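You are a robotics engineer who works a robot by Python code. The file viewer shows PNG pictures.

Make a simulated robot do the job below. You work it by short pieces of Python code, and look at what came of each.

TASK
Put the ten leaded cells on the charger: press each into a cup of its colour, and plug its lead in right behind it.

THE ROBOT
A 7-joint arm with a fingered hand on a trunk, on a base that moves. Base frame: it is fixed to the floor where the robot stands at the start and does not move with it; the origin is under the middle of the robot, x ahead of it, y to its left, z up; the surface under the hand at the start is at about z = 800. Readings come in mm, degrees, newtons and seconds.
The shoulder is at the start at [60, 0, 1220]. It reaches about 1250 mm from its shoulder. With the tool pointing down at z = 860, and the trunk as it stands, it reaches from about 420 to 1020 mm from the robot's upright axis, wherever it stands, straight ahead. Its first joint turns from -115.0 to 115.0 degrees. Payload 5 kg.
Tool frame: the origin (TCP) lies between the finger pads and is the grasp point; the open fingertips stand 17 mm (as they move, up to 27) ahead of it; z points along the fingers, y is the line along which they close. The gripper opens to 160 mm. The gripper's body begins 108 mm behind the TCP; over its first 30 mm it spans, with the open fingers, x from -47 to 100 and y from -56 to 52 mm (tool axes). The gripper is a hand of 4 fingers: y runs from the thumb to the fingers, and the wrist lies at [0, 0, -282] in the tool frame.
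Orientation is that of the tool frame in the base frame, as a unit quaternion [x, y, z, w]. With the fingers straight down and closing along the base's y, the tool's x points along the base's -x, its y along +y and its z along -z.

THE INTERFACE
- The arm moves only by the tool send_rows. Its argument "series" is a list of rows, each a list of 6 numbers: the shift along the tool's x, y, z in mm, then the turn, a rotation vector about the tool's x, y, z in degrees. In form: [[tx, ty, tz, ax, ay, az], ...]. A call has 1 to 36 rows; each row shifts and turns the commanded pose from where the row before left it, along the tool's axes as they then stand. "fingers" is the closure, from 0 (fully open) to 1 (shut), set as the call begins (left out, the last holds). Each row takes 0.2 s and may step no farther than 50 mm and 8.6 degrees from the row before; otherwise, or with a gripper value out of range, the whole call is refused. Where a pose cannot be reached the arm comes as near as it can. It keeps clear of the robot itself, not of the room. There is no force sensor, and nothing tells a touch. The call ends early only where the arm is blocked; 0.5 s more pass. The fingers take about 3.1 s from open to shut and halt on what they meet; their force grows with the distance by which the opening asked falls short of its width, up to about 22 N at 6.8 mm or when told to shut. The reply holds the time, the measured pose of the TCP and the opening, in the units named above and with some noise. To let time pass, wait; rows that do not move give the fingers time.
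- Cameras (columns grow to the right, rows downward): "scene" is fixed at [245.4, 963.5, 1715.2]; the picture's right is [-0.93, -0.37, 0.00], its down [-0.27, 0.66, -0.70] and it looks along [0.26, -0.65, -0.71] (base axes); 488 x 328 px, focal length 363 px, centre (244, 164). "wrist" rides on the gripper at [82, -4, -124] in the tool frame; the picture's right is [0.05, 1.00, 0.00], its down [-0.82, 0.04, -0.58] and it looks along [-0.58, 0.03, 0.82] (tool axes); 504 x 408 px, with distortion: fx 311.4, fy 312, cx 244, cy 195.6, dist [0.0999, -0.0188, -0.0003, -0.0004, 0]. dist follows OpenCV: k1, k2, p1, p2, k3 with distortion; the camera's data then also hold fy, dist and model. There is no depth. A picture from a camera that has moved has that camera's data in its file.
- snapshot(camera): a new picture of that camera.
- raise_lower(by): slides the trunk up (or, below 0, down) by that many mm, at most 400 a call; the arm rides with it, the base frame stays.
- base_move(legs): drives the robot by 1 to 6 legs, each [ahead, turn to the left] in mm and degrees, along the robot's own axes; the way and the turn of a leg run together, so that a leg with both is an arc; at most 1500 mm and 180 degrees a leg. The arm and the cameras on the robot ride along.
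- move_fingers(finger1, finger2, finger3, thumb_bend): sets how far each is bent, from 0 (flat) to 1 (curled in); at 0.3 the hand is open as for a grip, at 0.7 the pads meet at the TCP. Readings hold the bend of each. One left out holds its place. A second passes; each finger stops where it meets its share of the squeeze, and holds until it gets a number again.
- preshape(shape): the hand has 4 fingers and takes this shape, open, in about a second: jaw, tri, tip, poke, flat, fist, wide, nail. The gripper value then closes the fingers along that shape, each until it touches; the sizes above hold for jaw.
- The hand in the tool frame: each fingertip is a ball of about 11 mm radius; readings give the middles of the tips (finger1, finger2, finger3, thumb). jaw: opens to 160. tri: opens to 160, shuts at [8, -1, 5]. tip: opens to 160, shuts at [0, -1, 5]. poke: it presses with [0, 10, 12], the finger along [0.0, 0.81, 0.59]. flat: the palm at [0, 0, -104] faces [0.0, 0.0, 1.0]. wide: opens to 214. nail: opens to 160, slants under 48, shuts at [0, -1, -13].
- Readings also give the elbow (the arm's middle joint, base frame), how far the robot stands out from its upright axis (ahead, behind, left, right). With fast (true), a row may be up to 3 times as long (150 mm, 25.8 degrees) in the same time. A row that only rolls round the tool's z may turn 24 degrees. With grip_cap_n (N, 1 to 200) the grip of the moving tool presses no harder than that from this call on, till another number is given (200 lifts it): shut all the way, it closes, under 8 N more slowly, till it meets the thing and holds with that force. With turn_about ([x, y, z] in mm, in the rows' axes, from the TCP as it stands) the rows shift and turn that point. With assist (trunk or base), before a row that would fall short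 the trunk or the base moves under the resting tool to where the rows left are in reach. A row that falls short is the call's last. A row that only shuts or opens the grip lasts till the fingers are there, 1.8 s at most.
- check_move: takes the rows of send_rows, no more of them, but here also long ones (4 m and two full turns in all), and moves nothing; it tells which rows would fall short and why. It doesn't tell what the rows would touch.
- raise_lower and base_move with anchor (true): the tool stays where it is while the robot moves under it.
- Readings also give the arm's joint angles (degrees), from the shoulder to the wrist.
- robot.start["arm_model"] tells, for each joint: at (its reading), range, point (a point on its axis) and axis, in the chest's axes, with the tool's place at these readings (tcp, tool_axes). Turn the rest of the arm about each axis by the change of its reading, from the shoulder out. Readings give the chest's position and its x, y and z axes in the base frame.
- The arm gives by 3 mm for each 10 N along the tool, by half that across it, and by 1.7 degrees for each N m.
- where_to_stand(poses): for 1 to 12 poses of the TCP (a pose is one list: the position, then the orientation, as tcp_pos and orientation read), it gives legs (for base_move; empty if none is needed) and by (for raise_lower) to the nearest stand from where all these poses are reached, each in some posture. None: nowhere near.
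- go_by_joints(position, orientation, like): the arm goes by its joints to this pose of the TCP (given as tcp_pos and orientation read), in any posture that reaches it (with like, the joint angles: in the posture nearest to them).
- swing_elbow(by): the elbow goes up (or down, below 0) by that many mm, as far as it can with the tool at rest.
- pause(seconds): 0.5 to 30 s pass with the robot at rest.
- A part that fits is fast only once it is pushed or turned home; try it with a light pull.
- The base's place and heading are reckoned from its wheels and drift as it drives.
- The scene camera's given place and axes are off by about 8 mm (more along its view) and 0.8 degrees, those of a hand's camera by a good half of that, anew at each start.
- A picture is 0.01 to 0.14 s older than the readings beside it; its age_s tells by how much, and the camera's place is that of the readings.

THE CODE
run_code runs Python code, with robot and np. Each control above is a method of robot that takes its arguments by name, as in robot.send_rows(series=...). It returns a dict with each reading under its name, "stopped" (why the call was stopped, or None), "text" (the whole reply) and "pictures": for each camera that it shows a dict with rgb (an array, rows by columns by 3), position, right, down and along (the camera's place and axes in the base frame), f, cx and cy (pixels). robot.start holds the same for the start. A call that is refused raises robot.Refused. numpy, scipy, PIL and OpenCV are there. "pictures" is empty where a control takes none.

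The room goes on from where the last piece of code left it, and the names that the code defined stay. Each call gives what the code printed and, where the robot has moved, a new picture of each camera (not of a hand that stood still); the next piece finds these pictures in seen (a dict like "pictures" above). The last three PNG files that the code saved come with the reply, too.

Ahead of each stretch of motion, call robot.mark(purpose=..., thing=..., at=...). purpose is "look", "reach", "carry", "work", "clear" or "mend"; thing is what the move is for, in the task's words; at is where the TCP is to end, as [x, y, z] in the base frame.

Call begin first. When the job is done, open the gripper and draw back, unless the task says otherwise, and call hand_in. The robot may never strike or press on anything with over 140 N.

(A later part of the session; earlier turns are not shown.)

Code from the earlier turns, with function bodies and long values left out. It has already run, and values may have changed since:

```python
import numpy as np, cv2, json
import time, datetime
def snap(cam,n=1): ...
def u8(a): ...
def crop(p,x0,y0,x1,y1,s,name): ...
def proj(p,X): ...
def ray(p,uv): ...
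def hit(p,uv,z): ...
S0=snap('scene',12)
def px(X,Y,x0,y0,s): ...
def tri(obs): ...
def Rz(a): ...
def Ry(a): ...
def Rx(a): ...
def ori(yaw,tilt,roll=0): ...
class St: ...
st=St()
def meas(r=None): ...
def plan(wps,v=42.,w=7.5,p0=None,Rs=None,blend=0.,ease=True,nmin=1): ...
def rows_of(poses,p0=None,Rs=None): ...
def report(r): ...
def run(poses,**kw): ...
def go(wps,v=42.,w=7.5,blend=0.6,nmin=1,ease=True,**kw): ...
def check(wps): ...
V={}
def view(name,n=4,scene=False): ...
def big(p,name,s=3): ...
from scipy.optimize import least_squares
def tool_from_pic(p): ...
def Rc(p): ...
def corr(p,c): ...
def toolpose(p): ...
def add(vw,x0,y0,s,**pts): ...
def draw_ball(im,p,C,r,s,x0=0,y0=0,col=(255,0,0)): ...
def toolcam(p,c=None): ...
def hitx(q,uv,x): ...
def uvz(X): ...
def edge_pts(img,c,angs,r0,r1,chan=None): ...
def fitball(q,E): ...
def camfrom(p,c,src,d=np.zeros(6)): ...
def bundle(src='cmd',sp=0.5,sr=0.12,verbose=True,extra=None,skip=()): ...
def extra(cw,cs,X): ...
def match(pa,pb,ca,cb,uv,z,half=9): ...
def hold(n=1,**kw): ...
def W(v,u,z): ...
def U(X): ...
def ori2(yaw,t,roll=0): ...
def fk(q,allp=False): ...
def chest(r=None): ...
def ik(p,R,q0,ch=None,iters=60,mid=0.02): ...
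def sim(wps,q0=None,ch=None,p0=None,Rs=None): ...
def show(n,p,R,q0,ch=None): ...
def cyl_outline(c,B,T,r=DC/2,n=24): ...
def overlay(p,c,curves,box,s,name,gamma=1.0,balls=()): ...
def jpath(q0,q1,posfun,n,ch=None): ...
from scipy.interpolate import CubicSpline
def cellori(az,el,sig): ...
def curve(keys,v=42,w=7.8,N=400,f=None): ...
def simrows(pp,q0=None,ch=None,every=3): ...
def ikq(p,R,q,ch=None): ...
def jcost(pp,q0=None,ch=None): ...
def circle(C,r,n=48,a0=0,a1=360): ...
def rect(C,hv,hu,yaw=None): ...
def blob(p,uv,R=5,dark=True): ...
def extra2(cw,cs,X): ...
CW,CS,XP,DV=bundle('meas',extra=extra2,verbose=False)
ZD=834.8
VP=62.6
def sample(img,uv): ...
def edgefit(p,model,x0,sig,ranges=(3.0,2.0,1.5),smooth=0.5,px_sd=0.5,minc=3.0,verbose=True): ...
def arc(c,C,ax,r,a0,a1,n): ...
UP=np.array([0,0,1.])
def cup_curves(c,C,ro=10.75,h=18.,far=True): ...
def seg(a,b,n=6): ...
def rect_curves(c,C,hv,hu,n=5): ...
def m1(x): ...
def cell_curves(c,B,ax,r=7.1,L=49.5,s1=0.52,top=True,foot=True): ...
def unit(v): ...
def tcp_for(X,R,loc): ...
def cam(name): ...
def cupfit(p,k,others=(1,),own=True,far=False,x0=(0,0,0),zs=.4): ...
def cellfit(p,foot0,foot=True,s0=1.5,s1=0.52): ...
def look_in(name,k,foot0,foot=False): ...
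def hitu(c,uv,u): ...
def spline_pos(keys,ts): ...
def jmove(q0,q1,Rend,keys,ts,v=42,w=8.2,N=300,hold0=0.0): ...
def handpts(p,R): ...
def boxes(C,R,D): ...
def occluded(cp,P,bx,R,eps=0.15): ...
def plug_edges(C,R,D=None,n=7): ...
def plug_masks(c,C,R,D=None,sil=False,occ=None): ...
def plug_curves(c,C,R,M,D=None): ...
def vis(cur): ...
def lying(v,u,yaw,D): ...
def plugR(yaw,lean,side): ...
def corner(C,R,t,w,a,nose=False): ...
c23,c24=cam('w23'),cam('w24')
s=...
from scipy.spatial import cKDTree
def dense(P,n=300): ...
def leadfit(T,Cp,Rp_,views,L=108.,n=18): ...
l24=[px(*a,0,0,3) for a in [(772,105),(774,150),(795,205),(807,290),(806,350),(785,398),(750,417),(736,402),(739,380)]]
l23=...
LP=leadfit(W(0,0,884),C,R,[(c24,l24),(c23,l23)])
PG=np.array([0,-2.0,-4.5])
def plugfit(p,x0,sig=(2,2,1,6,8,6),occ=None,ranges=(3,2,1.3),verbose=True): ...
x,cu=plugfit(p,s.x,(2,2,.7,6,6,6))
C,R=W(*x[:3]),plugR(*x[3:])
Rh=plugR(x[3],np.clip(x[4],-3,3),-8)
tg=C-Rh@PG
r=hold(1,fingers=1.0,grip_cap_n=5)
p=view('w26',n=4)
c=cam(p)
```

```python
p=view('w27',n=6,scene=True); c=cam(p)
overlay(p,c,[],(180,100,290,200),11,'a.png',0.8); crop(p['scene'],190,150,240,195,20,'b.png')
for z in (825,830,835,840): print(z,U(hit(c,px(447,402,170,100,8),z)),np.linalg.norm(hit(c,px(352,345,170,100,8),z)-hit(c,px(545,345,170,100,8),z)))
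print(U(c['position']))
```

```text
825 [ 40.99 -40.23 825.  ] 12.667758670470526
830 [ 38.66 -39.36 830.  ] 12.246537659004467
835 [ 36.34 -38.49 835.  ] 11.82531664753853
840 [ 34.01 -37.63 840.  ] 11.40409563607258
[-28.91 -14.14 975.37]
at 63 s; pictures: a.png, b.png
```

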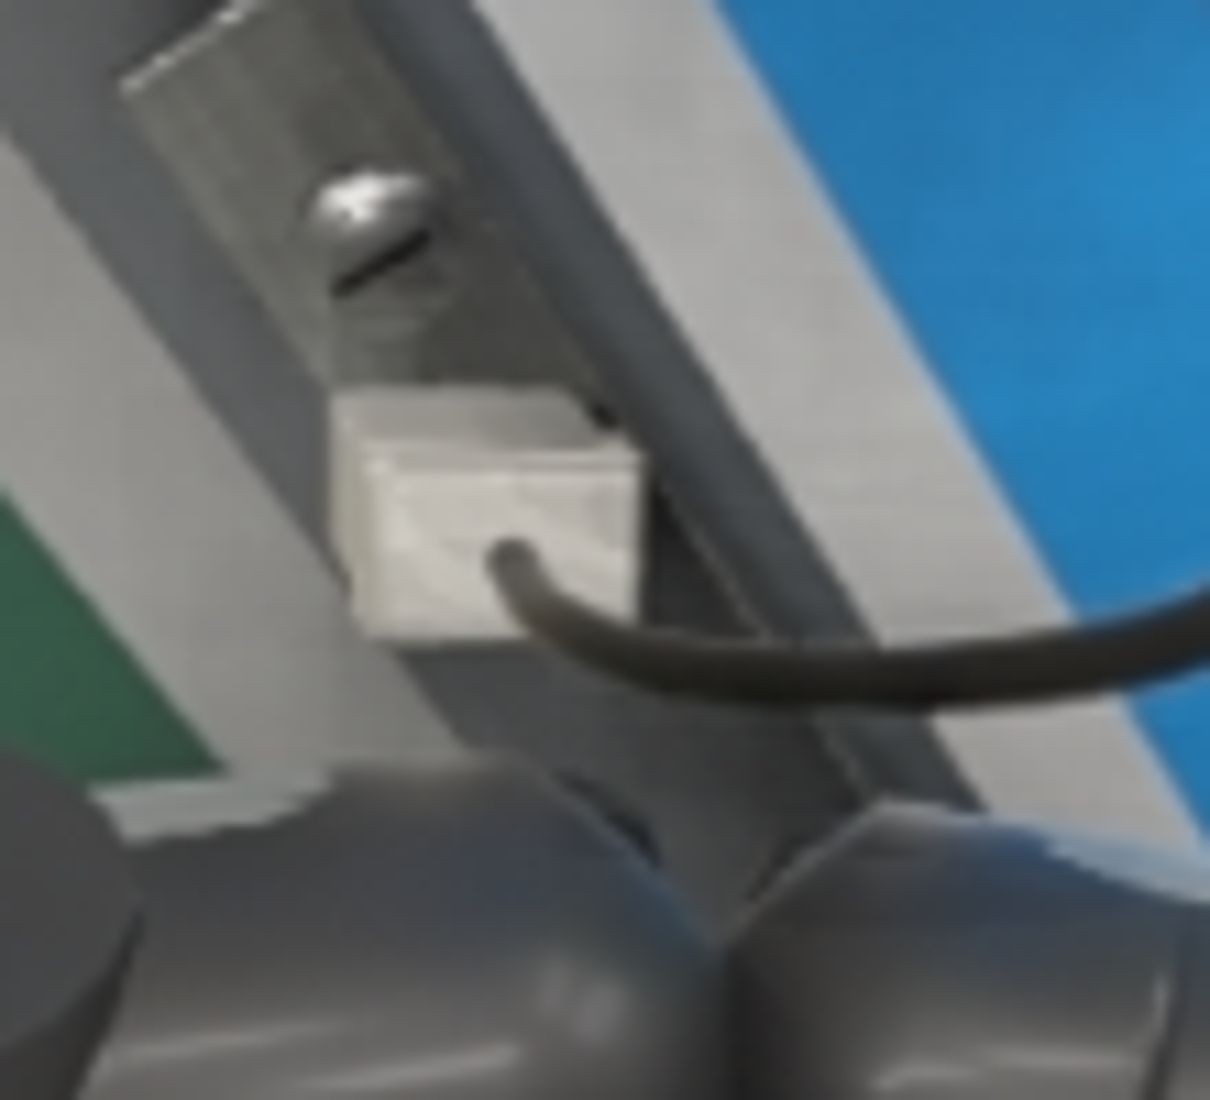

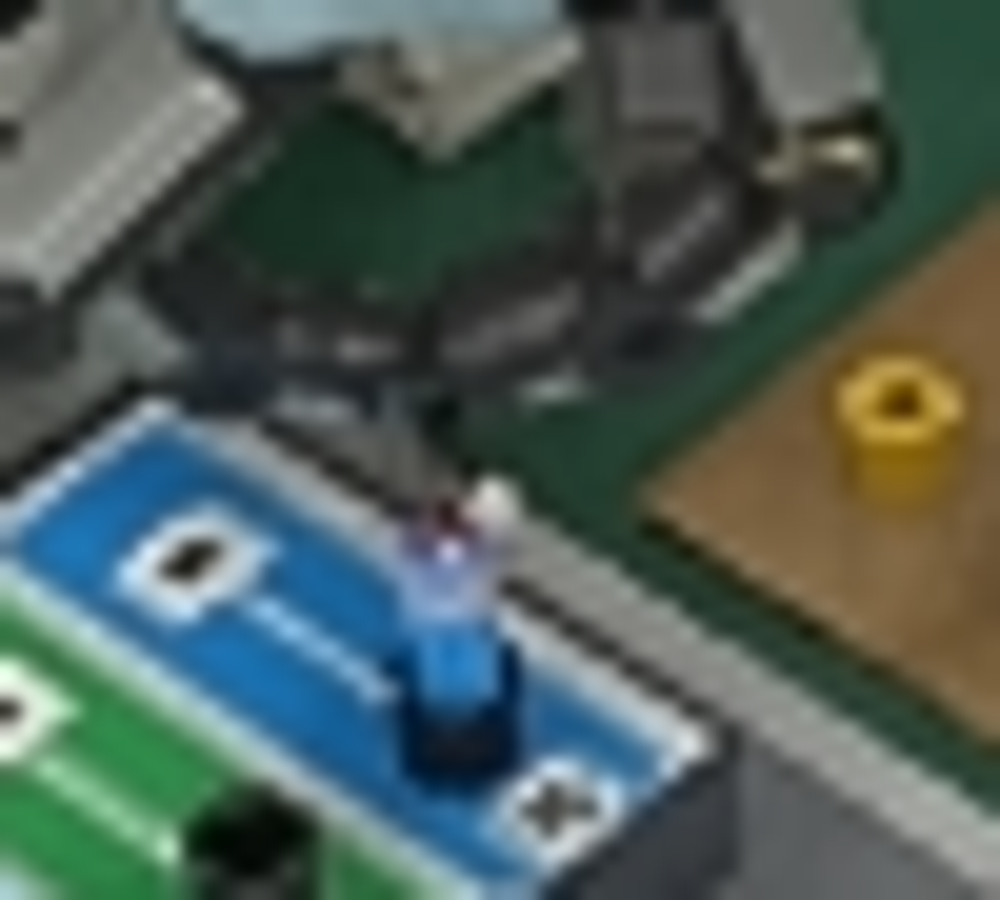

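```python
ob=[((0,0,0),px(513,555,180,100,11)),((1,-1,0),px(385,468,180,100,11)),((1,1,0),px(640,466,180,100,11)),((-1,-1,0),px(378,640,180,100,11)),((-1,1,0),px(632,640,180,100,11)),((1,-1,17),px(333,392,180,100,11)),((1,1,17),px(560,388,180,100,11))]
ps=corr(S0,CS)
s=least_squares(lambda x: np.r_[np.concatenate([proj(c,corner(W(*x[:3]),plugR(*x[3:]),*k))-uv for k,uv in ob]),proj(ps,W(*x[:3]))-px(490,500,190,150,20)],[38,-39,833,-33,-10,10]); print(s.x,np.abs(s.fun).max())
C,R=W(*s.x[:3]),plugR(*s.x[3:])
overlay(p,c,[],(200,0,400,200),6,'a.png',0.8)
l27=[np.array(a,float) for a in [(298,58),(305,70),(314,90),(318,110),(314,132),(301,150),(280,158),(255,161),(238,160),(229,154),(226,150)]]
LP=leadfit(W(0,0,884),C,R,[(c,l27)]); print(np.round(U(LP),1))
overlay(p,c,[LP],(200,0,400,200),6,'a.png',0.8); overlay(p['scene'],ps,[LP],(190,150,240,195),20,'b.png')
```

```text
[ 36.06 -38.12 836.04 -35.39 -11.05   4.6 ] 1.279230636123458
[[  0.    0.  884. ]
 [ -0.3   0.6 889.8]
 [ -0.   -0.  895.5]
 [  1.1  -0.8 901.2]
 [  3.2  -1.9 906.5]
 [  6.7  -4.  909.9]
 [ 10.8  -7.4 909.7]
 [ 14.2 -10.7 906.3]
 [ 16.9 -13.5 901.5]
 [ 19.2 -16.  896.3]
 [ 21.5 -18.3 890.9]
 [ 23.7 -20.5 885.4]
 [ 25.9 -22.9 879.8]
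 [ 28.1 -25.5 873.9]
 [ 30.4 -28.4 867.5]
 [ 32.5 -31.5 860.2]
 [ 34.1 -34.4 852.1]
 [ 35.3 -36.6 843.7]
 [ 36.1 -38.1 836. ]]
at 63 s; pictures: a.png, b.png
```

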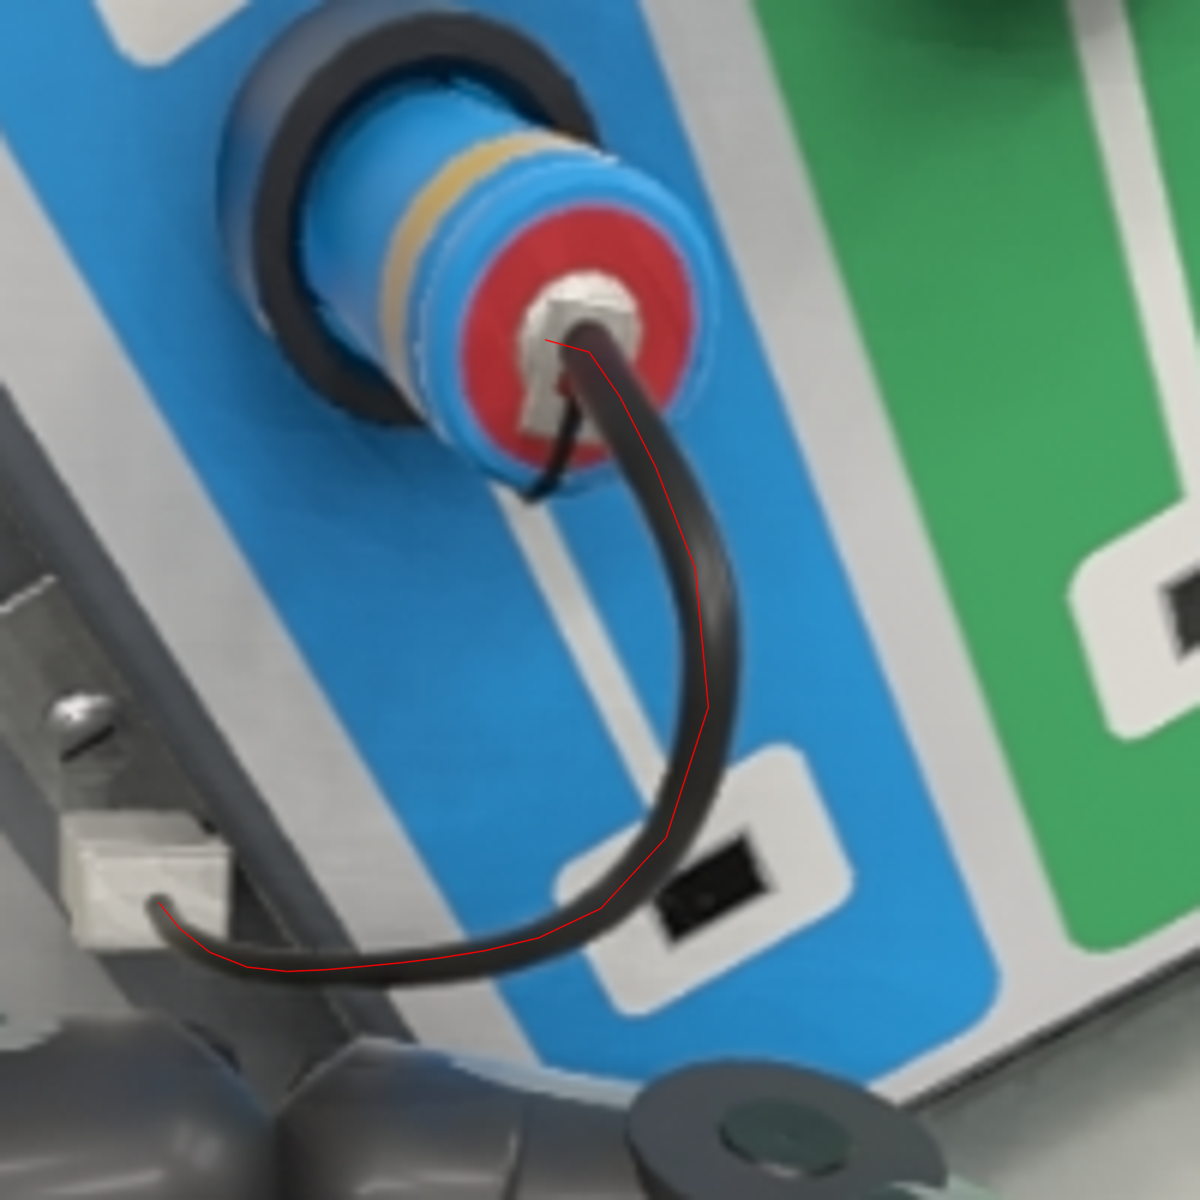

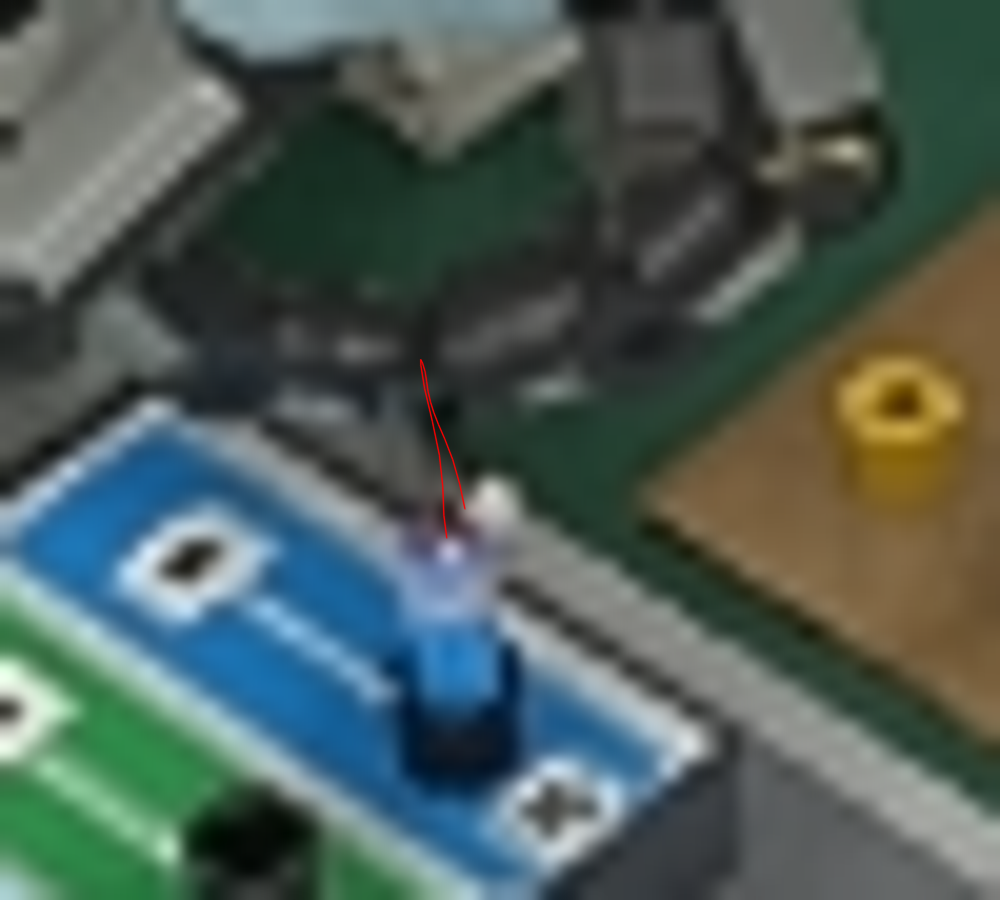

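```python
PC=np.array([0,-2.5,-12.3]); Rh=plugR(-35,-8,-7)
Lp=W(33.3,-33.5,854)
robot.mark(purpose='mend',thing='plug of cell 10 (went off the deck edge)',at=list(map(float,Lp-Rh@PC)))
pp=[(st.p.copy(),st.R.copy())]*4+plan([(Lp-Rh@PC+[0,0,3],Rh)],v=7,w=3)
r=run(pp,fingers=0.87); print(r['fingertips'])
time.sleep(0.5)
p=view('w28',n=5,scene=True); c=cam(p)
overlay(p,c,vis(plug_curves(c,C,R,plug_masks(c,C,R))),(170,100,330,260),8,'a.png',0.8)
```

```text
t 65.5 stop None tcp [653.9 226.4 846.7] err [-0.18 -0.47  1.49] rot err [ 0.2   0.09 -0.15] w 21.8 J [-25.6, 45.7, -2.5, 113.3, -19.6, 13.2, 5.1]
[[30.2, 122.2, -13.0], [-0.4, 21.4, -12.2], [-29.3, 123.3, -14.0], [0.5, -23.7, -14.4]]
at 66 s; pictures: scene, wrist, a.png
```

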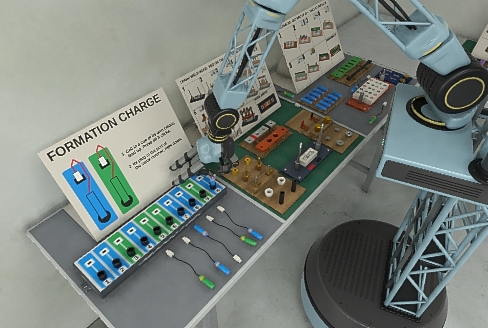

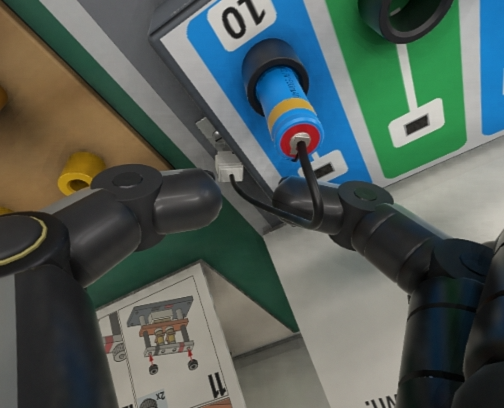

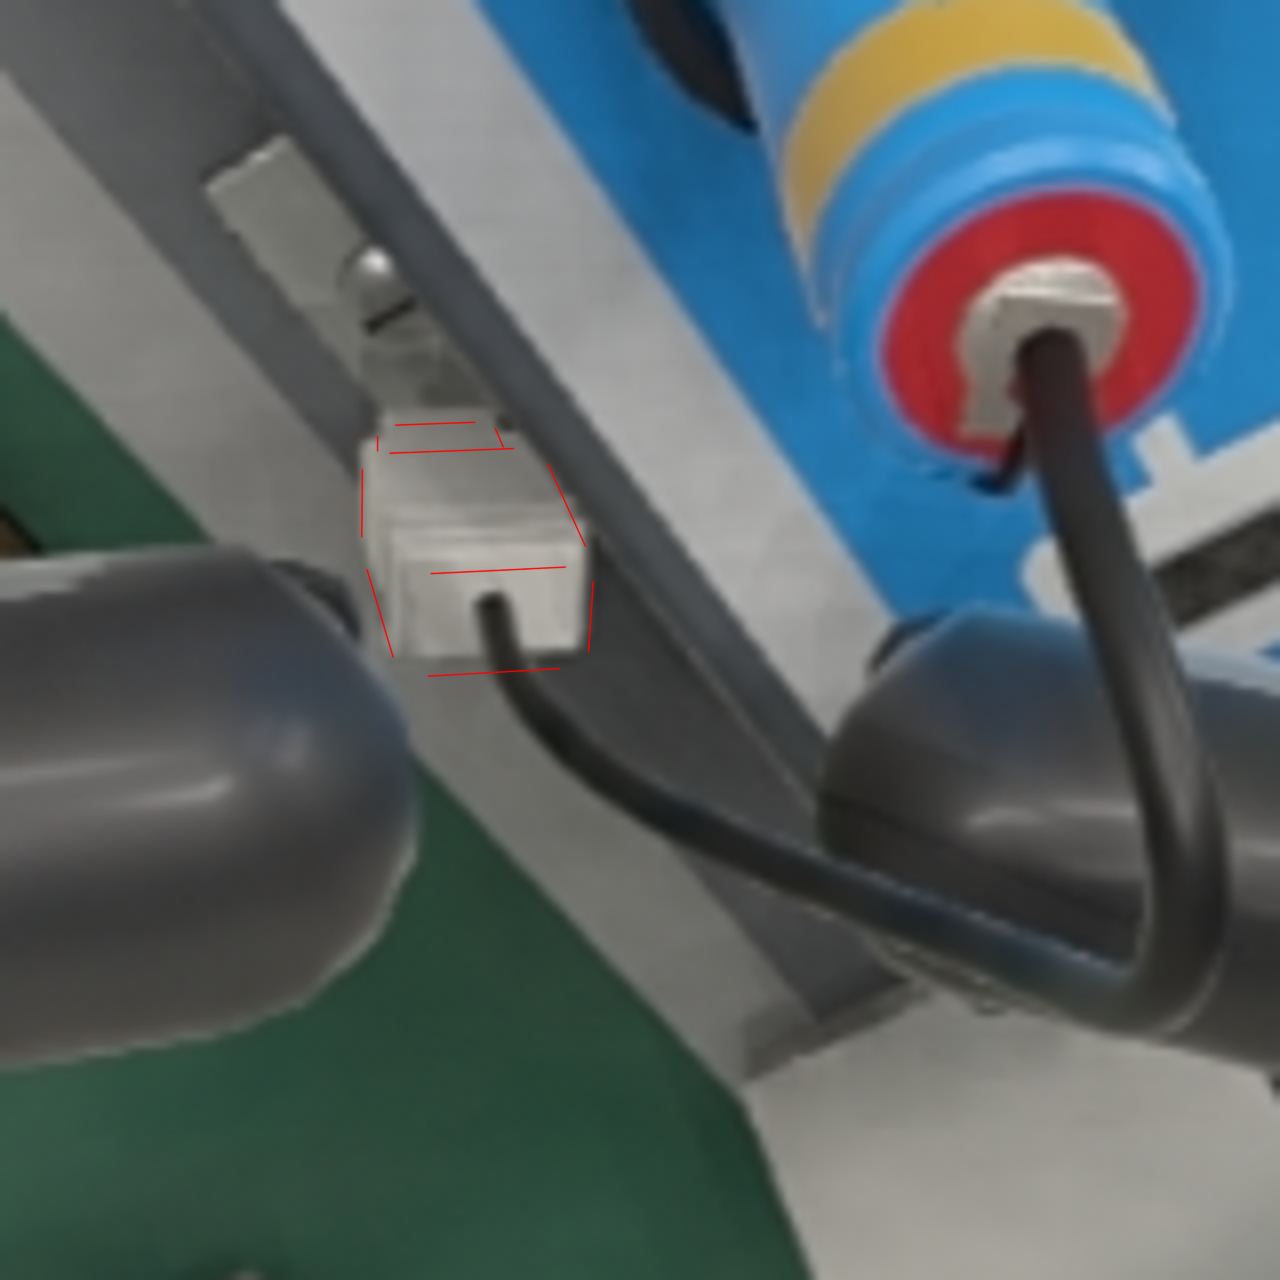

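```python
c27,c28=cam('w27'),cam('w28')
ob=[(c27,k,uv) for k,uv in [((0,0,0),px(513,555,180,100,11)),((1,-1,0),px(385,468,180,100,11)),((1,1,0),px(640,466,180,100,11)),((-1,-1,0),px(378,640,180,100,11)),((-1,1,0),px(632,640,180,100,11)),((1,-1,17),px(333,392,180,100,11))]]+[(c28,k,px(*uv,170,100,8)) for k,uv in [((0,0,0),(491,602)),((1,-1,0),(400,548)),((1,1,0),(583,543)),((-1,-1,0),(402,658)),((-1,1,0),(578,650)),((1,-1,17),(365,440)),((1,-1,23.7,True),(383,411)),((1,1,23.7,True),(492,408))]]
s=least_squares(lambda x: np.concatenate([proj(c_,corner(W(*x[:3]),plugR(*x[3:]),*k))-uv for c_,k,uv in ob]),s.x); print(s.x,np.abs(s.fun).max())
C,R=W(*s.x[:3]),plugR(*s.x[3:])
l28=[px(*a,170,100,8) for a in [(1050,345),(1085,510),(1150,700),(1185,850),(1175,960),(1135,1002),(1000,955),(830,882),(680,815),(560,735),(505,660),(491,602)]]
l27=[px(*a,200,0,6) for a in [(585,345),(650,450),(705,590),(710,700),(675,820),(590,912),(460,957),(300,972),(210,957),(160,905)]]
Tt=tri([(c27,l27[0]),(c28,l28[0])]); print(U(Tt[0]),Tt[1])
LP=leadfit(W(0,0,885.5),C,R,[(c27,l27),(c28,l28)],L=106); print(np.round(np.c_[U(LP),(LP-st.p)@st.R],1),np.linalg.norm(np.diff(LP,axis=0),axis=1).sum())
overlay(p,c28,[LP],(170,100,330,260),8,'a.png',0.8)
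```

```text
[ 38.07 -39.02 831.45 -35.65 -11.25   4.02] 1.0186238547912296
[  1.94   1.78 881.66] [array([-0.5,  0. ]), array([0.5, 0. ])]
[[  0.    0.  885.5  42.1  10.  -45.7]
 [  0.4   0.7 891.2  41.3  11.5 -51.3]
 [  1.8   0.1 896.9  39.1  12.5 -56.6]
 [  2.6  -0.5 902.6  37.3  13.1 -62.1]
 [  3.4  -1.6 906.8  35.4  13.1 -66.1]
 [  6.4  -2.  904.7  33.1  14.2 -63.4]
 [ 10.9  -2.5 901.2  29.6  15.9 -59.2]
 [ 15.7  -4.2 898.2  25.2  16.8 -55.5]
 [ 20.1  -6.8 895.3  20.6  16.8 -51.8]
 [ 23.5  -9.3 891.2  16.9  16.1 -47.2]
 [ 26.5 -11.5 886.4  13.9  15.4 -42. ]
 [ 29.1 -13.9 881.5  11.1  14.2 -36.7]
 [ 31.3 -16.8 876.4   8.4  12.4 -31.4]
 [ 33.1 -20.5 871.1   5.6   9.8 -25.9]
 [ 34.6 -24.9 864.8   2.7   6.2 -19.5]
 [ 35.9 -30.  857.2  -0.1   1.8 -12. ]
 [ 36.8 -34.7 848.7  -2.4  -2.6  -3.5]
 [ 37.4 -37.8 839.7  -3.4  -5.8   5.4]
 [ 38.1 -39.  831.4  -3.4  -7.5  13.6]] 118.81172739770093
at 66 s; pictures: a.png
```

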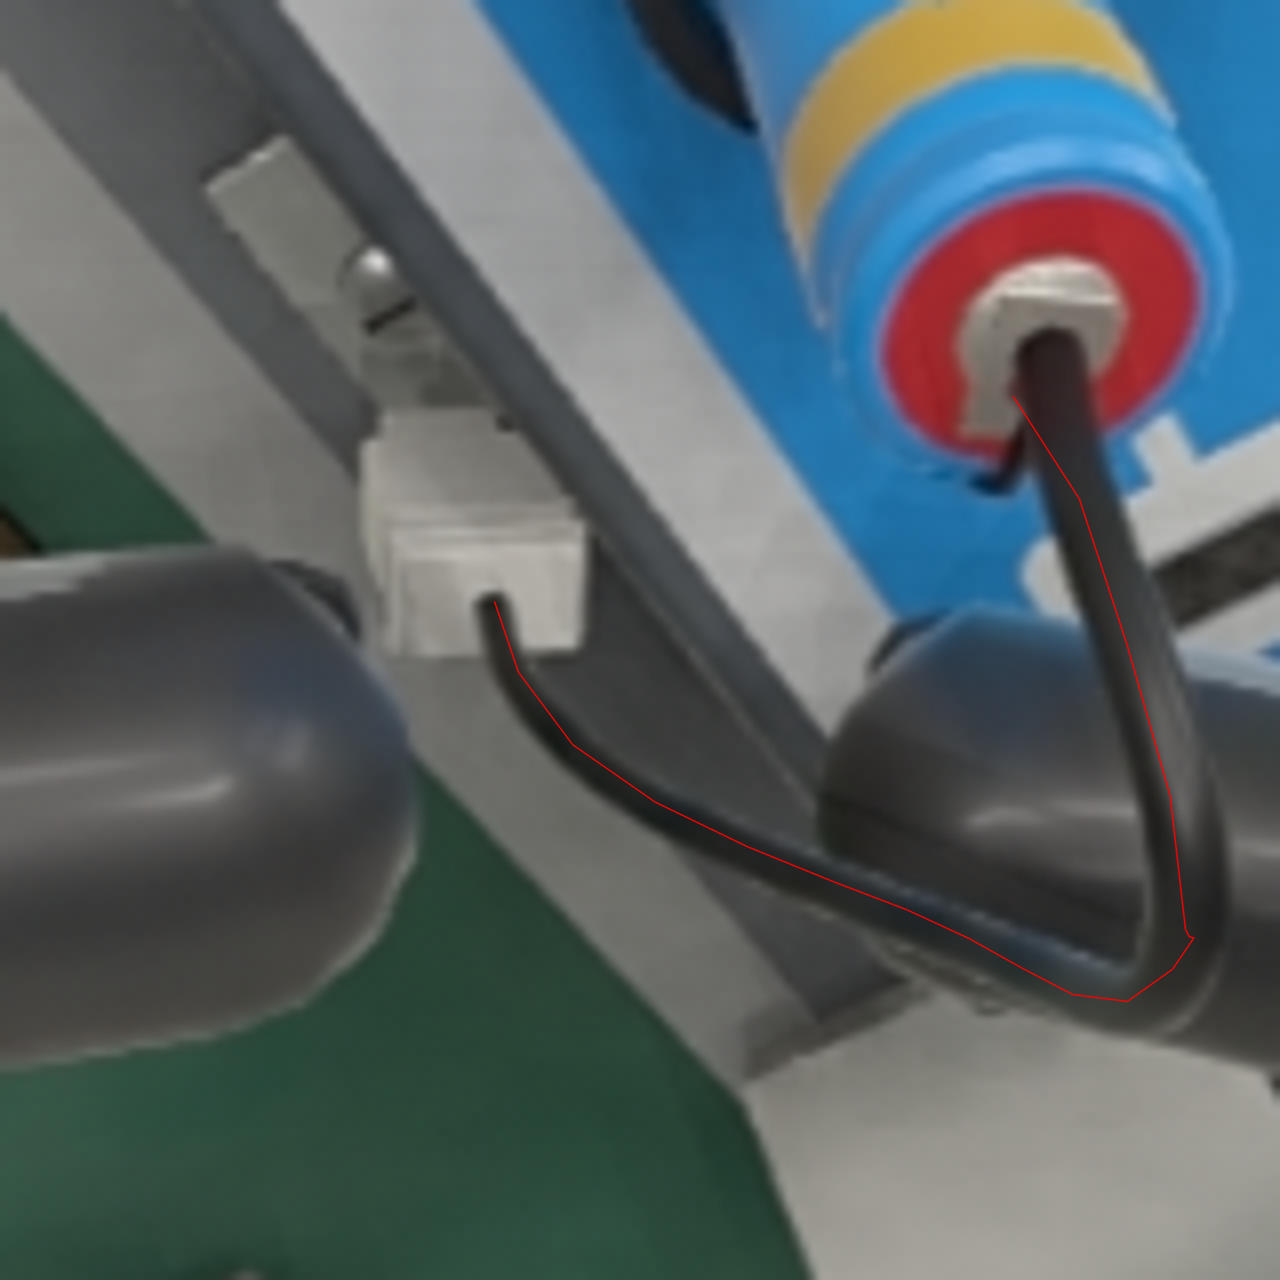

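```python
tgt=st.p+st.R@np.array([-1.8,0,6])
r=go([(tgt,st.R,4)])
r=hold(1,fingers=1.0,grip_cap_n=5); print(r['fingertips'],r['bend'])
time.sleep(0.5)
p=view('w29',n=4); overlay(p,cam(p),[],(170,100,330,260),8,'a.png',0.8)
```

```text
t 66.6 stop None tcp [654.8 224.5 839.9] err [-1.43 -0.72  0.33] rot err [ 0.16 -0.   -0.2 ] w 21.8 J [-25.6, 46.4, -2.8, 113.0, -19.7, 12.8, 5.1]
t 68.1 stop None tcp [654.8 224.5 840.1] err [-1.43 -0.72  0.53] rot err [ 0.09 -0.11 -0.25] w 0.0 J [-25.6, 46.4, -2.8, 113.0, -19.7, 12.8, 5.1]
[[29.7, 121.0, -10.9], [0.3, 6.9, -10.2], [-30.6, 122.0, -12.3], [-0.1, -13.2, -12.2]] [0.04, 0.75, 0.03, 0.62]
at 68 s; pictures: scene, wrist, a.png
```

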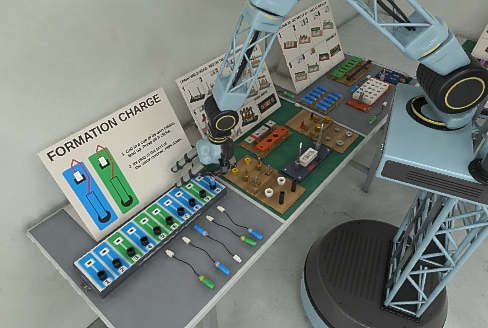

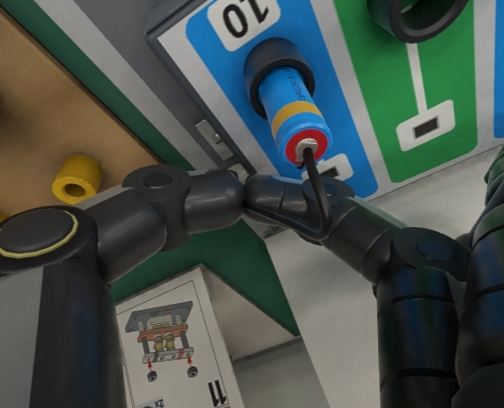

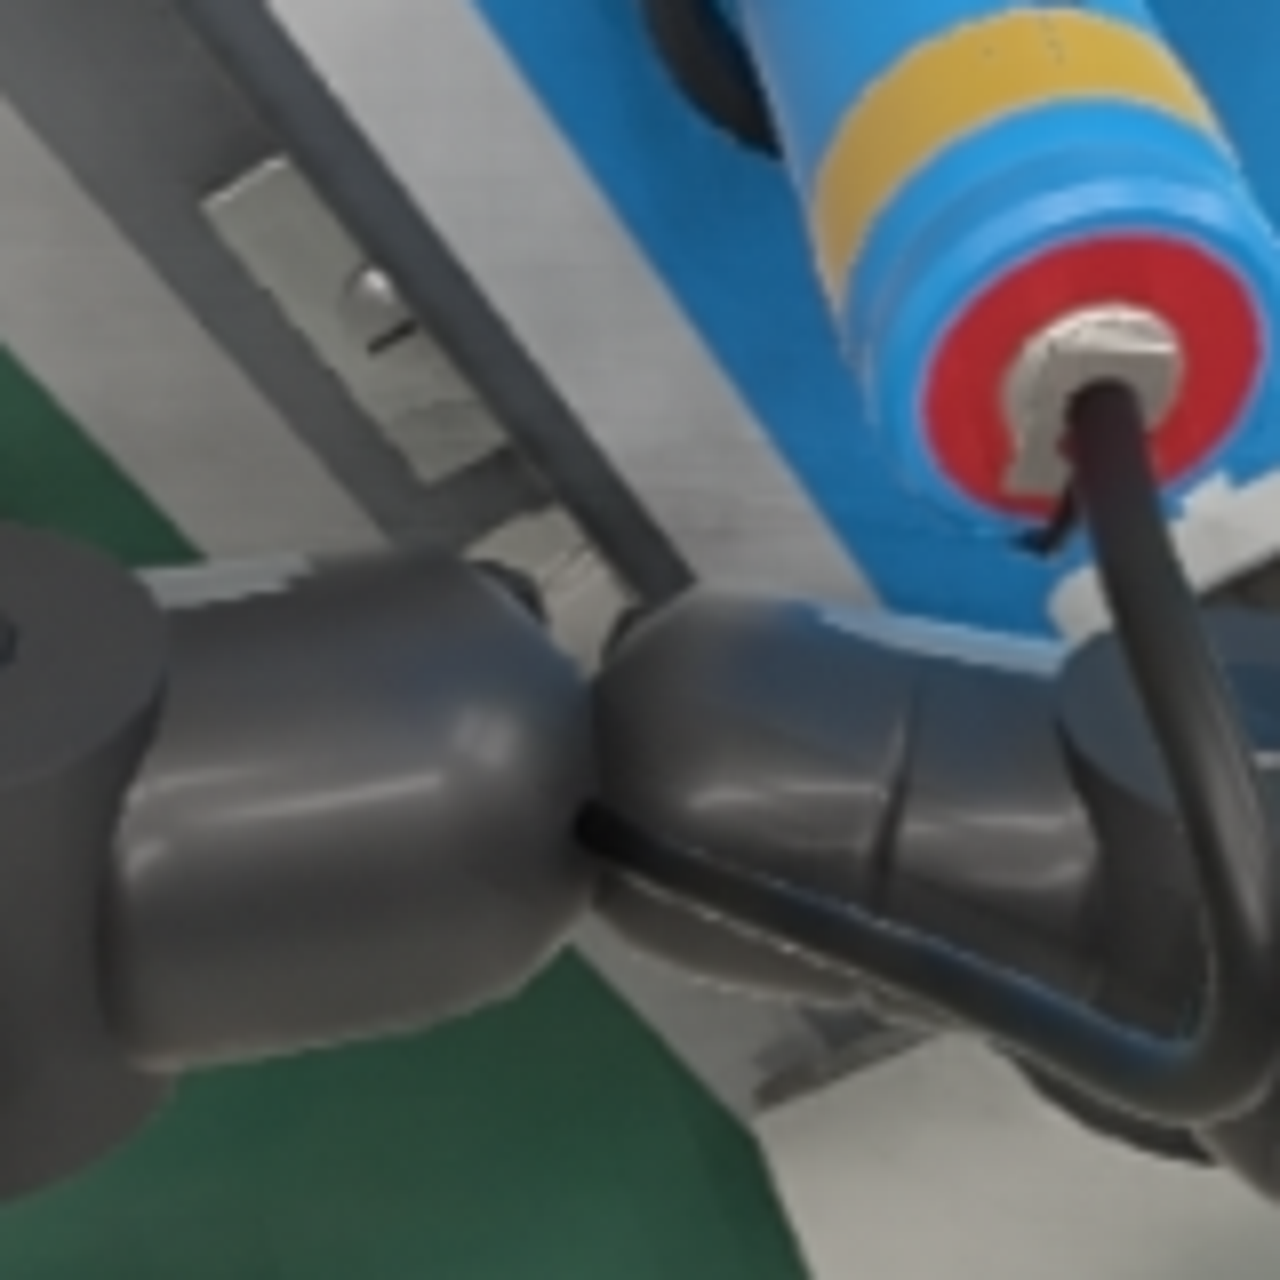

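```python
robot.mark(purpose='carry',thing='plug to port 10',at=list(map(float,W(62,2,868))))
u0=U(st.p); print(u0)
R1=plugR(-30,-4,-4); R2=plugR(-18,0,-2)
r=go([(W(u0[0],u0[1]-3,852),st.R,8),(W(u0[0]+3,u0[1]-1,876),R1,12),(W(55,-6,876),R2,14)],blend=0.8); print(r['fingertips'],r['bend'])
time.sleep(0.7)
p=view('w30',n=4,scene=True); overlay(p,cam(p),[],(170,100,330,260),8,'a.png',0.8); crop(p['scene'],180,150,230,195,20,'b.png')
```

```text
[ 39.5  -32.09 839.57]
t 70.5 stop None tcp [679.3 245.6 877.3] err [0.24 0.4  1.3 ] rot err [0.08 0.02 0.17] w 0.0 J [-9.8, 47.0, 15.0, 104.0, -20.1, 29.8, -16.2]
[[29.4, 105.7, 0.1], [-0.2, 7.2, -11.2], [-29.7, 99.8, 1.9], [0.5, -13.0, -13.2]] [0.16, 0.76, 0.23, 0.84]
at 71 s; pictures: scene, wrist, a.png, b.png
```

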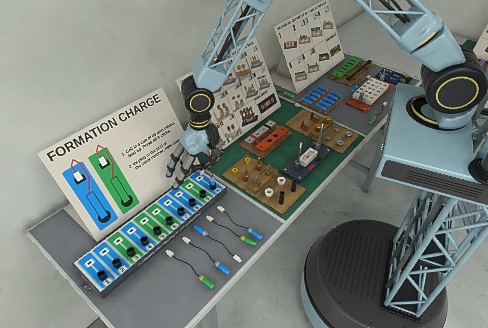

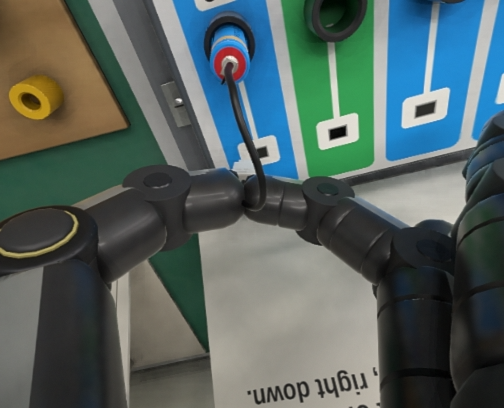

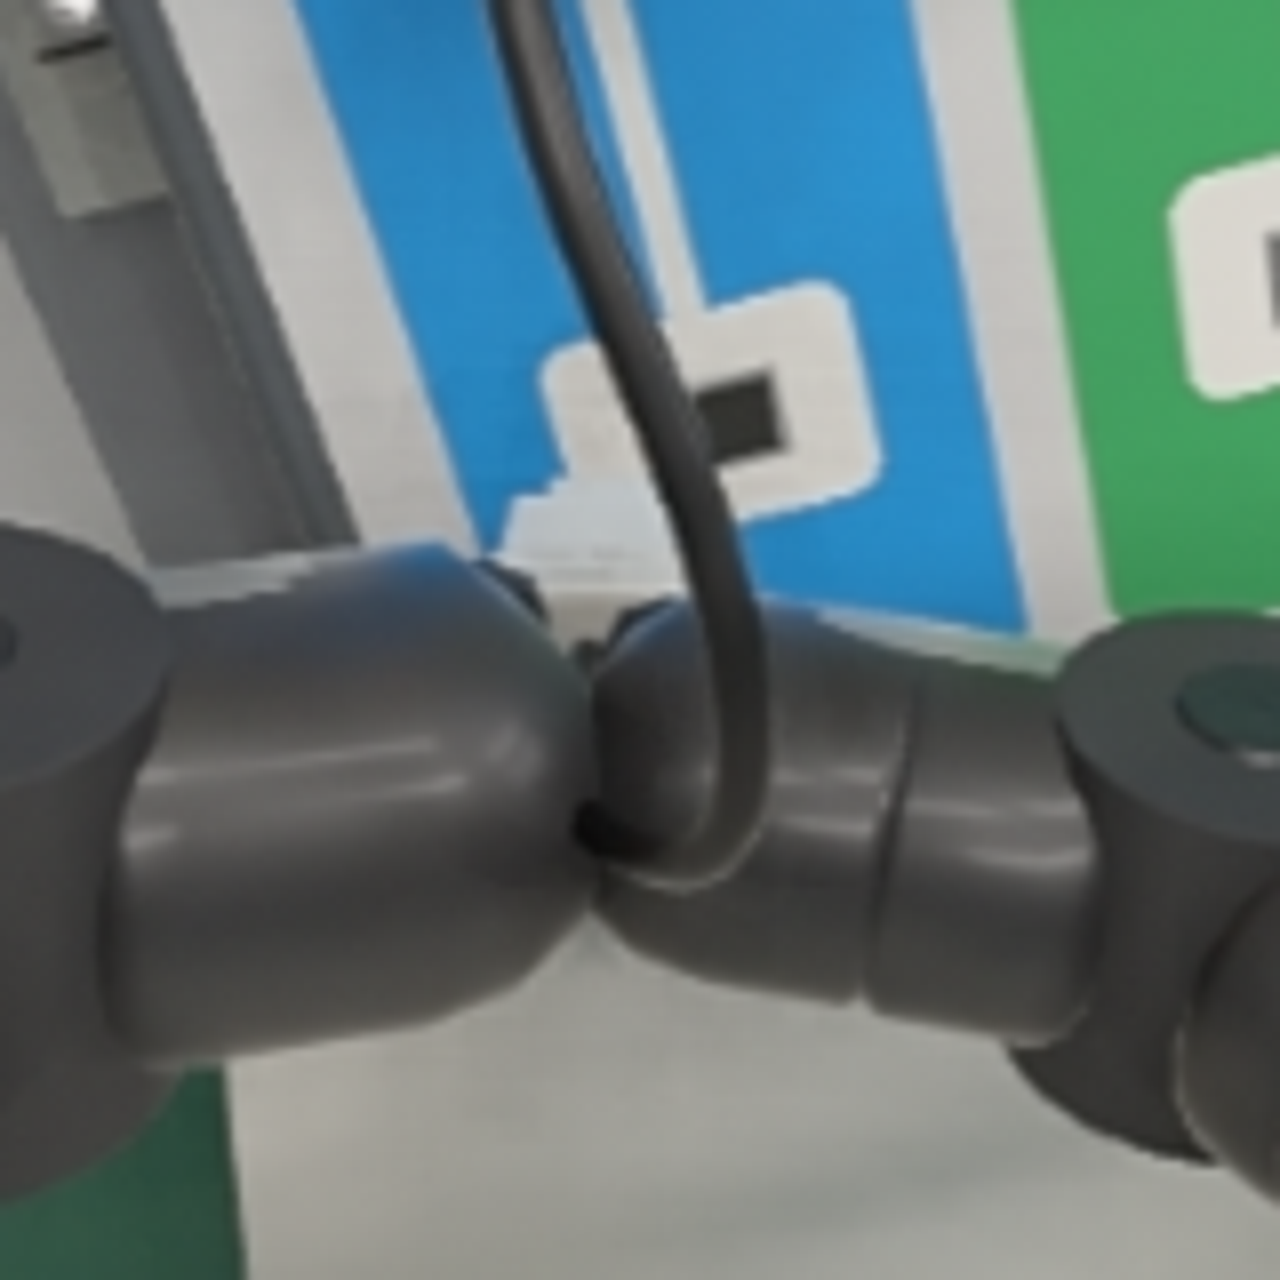

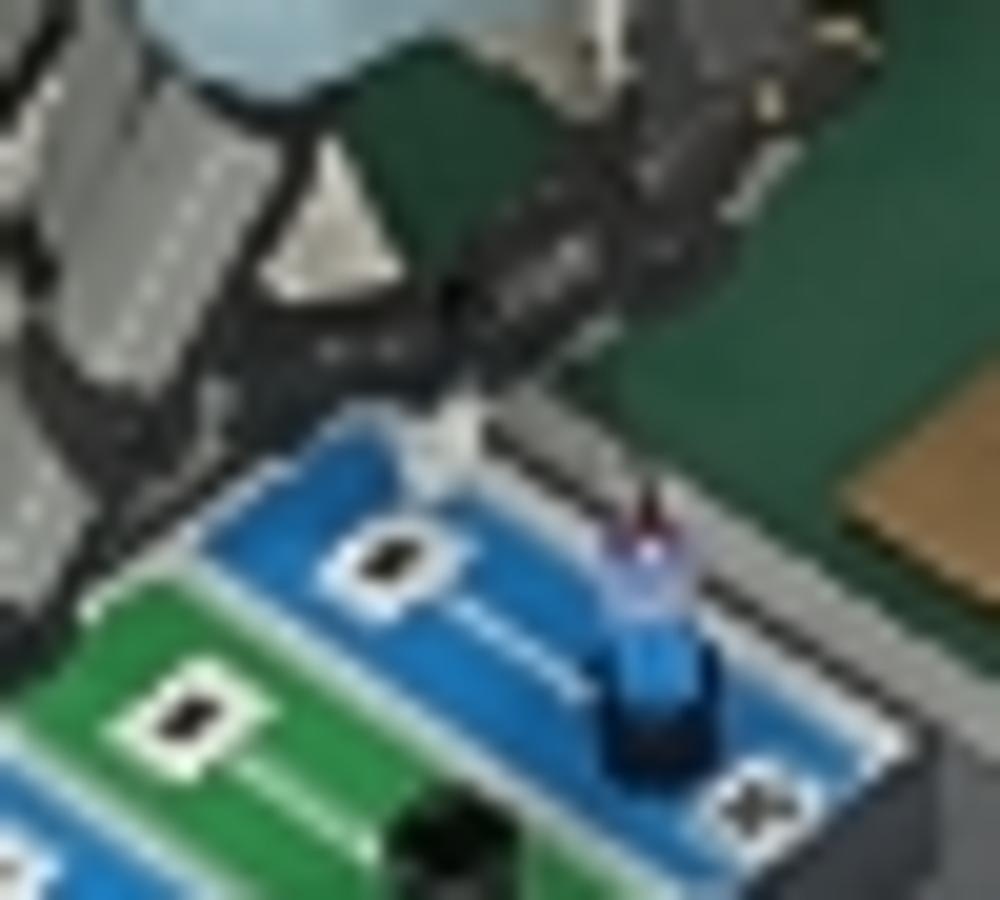

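```python
p=view('w30',n=10,scene=True); c=cam(p)
def stretch(p,box,s,name,lo=120,hi=230,curves=(),c=None):
    q=dict(p); q['rgb']=np.clip((p['rgb']-lo)/(hi-lo)*255,0,255); overlay(q,c,curves,box,s,name)
stretch(p,(220,140,275,195),20,'a.png')
ob=[((0,0,0),(588,652)),((1,-1,0),(497,580)),((1,-1,17),(515,497)),((1,-1,23.7,True),(556,478)),((1,0,0),(590,586))]
pin=st.p+st.R@PC
s=least_squares(lambda x: np.r_[np.concatenate([proj(c,corner(W(*x[:3]),plugR(*x[3:]),*k))-px(*uv,170,100,8) for k,uv in ob]),(np.linalg.norm(W(*x[:3])-pin)-19)/2,(proj(ps,W(*x[:3])+plugR(*x[3:])[:,2]*10)-px(447,450,180,150,20))*2,(x[3:]-[-18,-8,-2])/15],[57,-8,869,-18,-10,0]); print(s.x,np.abs(s.fun).max())
C,R=W(*s.x[:3]),plugR(*s.x[3:]); print('in hand',(C-st.p)@st.R,(C+R[:,2]*23.7-st.p)@st.R)
stretch(p,(220,140,275,195),20,'b.png',curves=vis(plug_curves(c,C,R,plug_masks(c,C,R))),c=c)
```

```text
[ 56.08  -7.85 870.03 -19.09 -10.47  -6.52] 1.8549656788169386
in hand [-1.6  -1.64  5.92] [-5.93  0.16 29.15]
at 71 s; pictures: a.png, b.png
```

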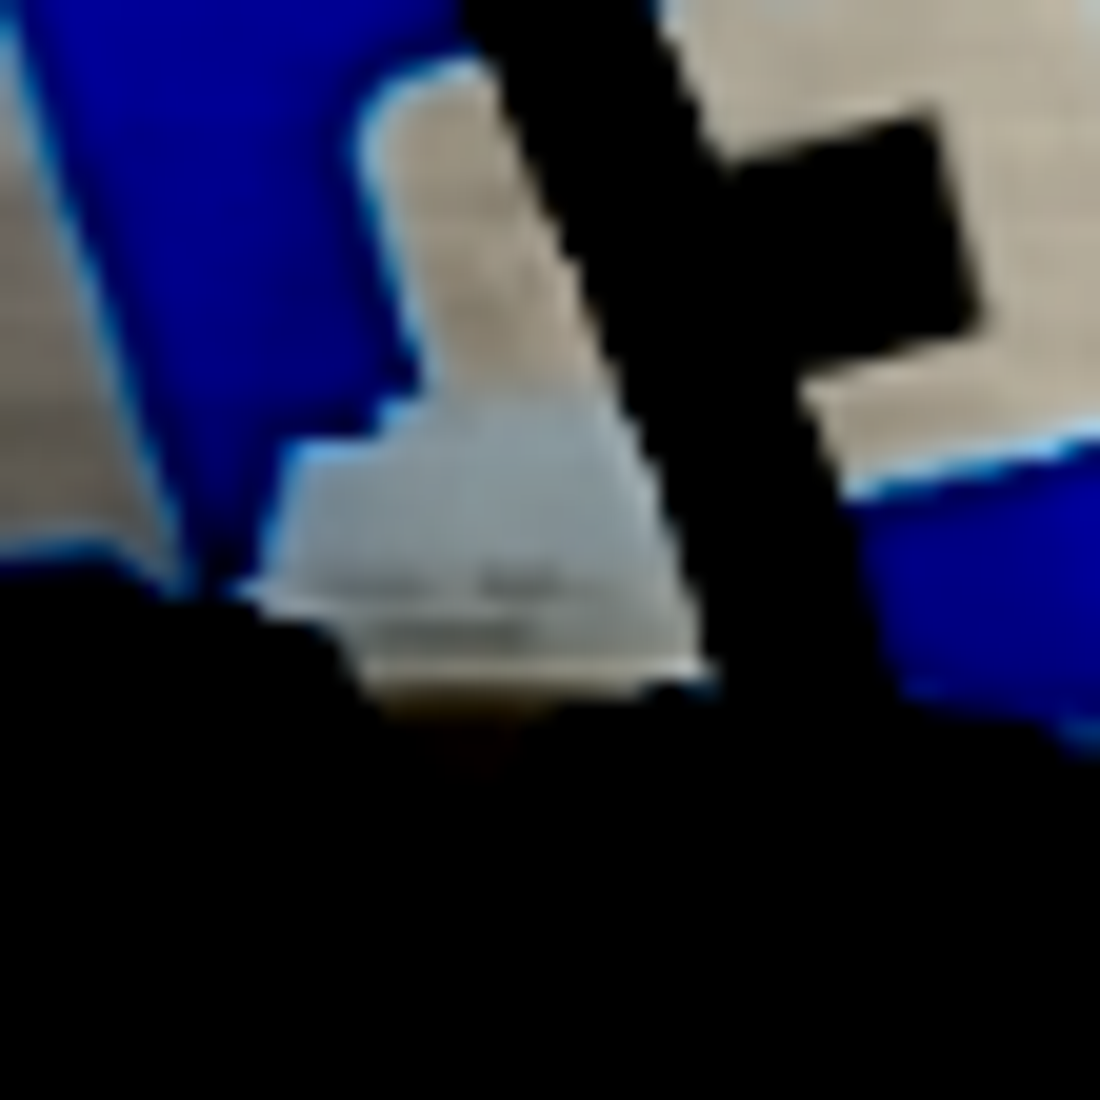

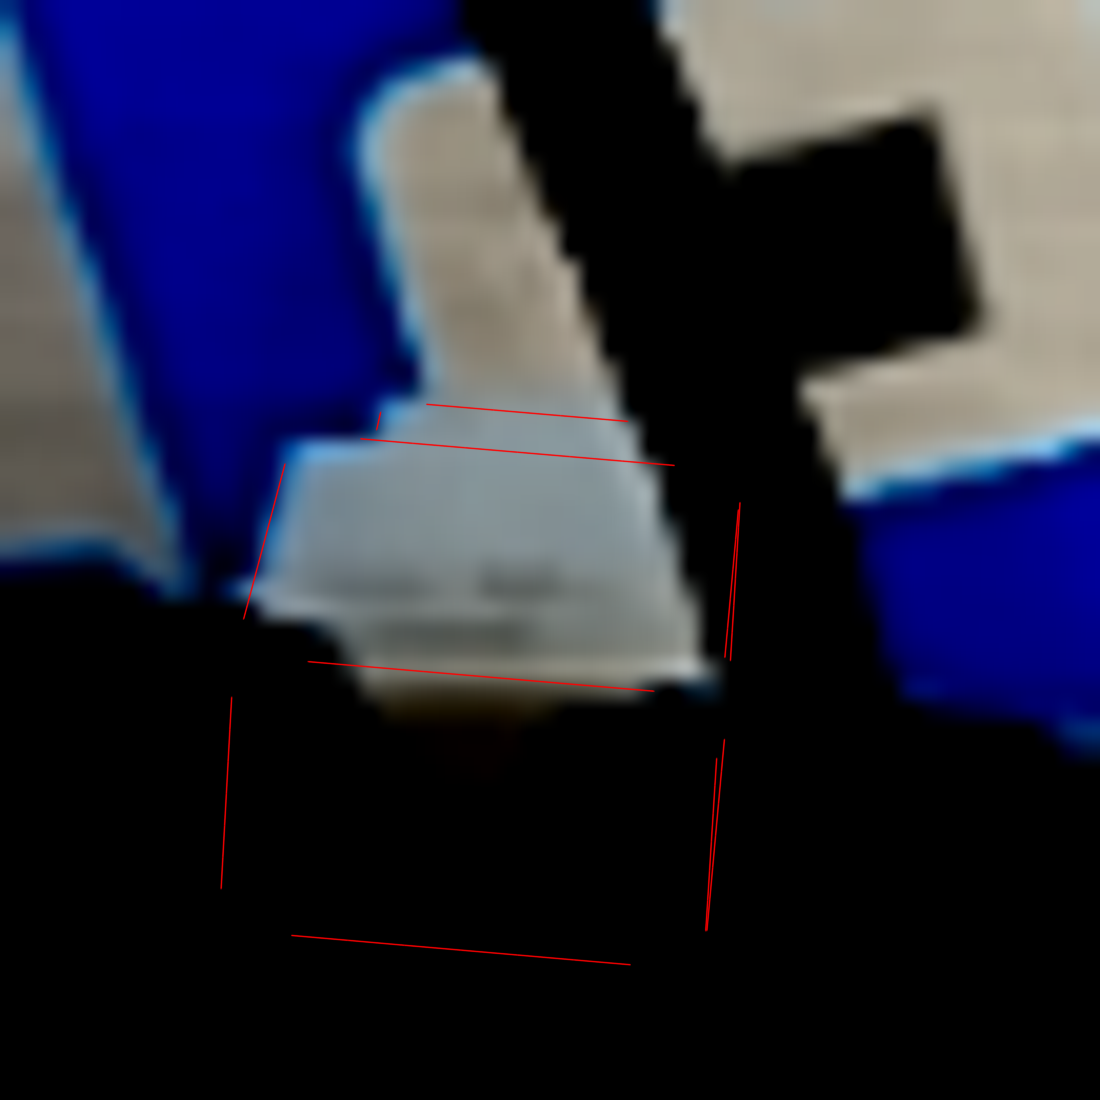

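```python
NOSE=np.array([-5.5,0.2,29.2]); Rh=plugR(-5,7,1)
r=go([(W(VP,0,ZD+3)-Rh@NOSE,Rh,6)],w=4); print(r['fingertips'],r['bend'])
time.sleep(0.8)
p=view('w31',n=10,scene=True); c=cam(p)
Rpl=Rh@V['w30']['cmd'][1].T@plugR(-13,-10.5,-6.5); Cpl=st.p+Rh@NOSE-Rpl[:,2]*23.7
cur=[rect(W(VP,0,ZD),3.35,4.87),rect(W(VP,46,ZD),3.35,4.87)]
overlay(p,c,cur,(200,110,360,220),8,'a.png',0.8)
stretch(p,(215,135,275,195),18,'b.png',60,230,curves=vis(plug_curves(c,Cpl,Rpl,plug_masks(c,Cpl,Rpl)))+cur,c=c)
```

```text
t 72.3 stop None tcp [686.  246.9 869.1] err [-0.52 -2.68  1.65] rot err [-0.11  0.19 -0.03] w 0.0 J [-4.0, 52.5, 22.3, 96.2, -20.6, 41.4, -31.5]
[[29.4, 105.7, 0.1], [-0.2, 7.2, -11.2], [-29.7, 99.8, 1.9], [0.5, -13.0, -13.2]] [0.16, 0.76, 0.23, 0.84]
at 72 s; pictures: scene, wrist, a.png, b.png
```

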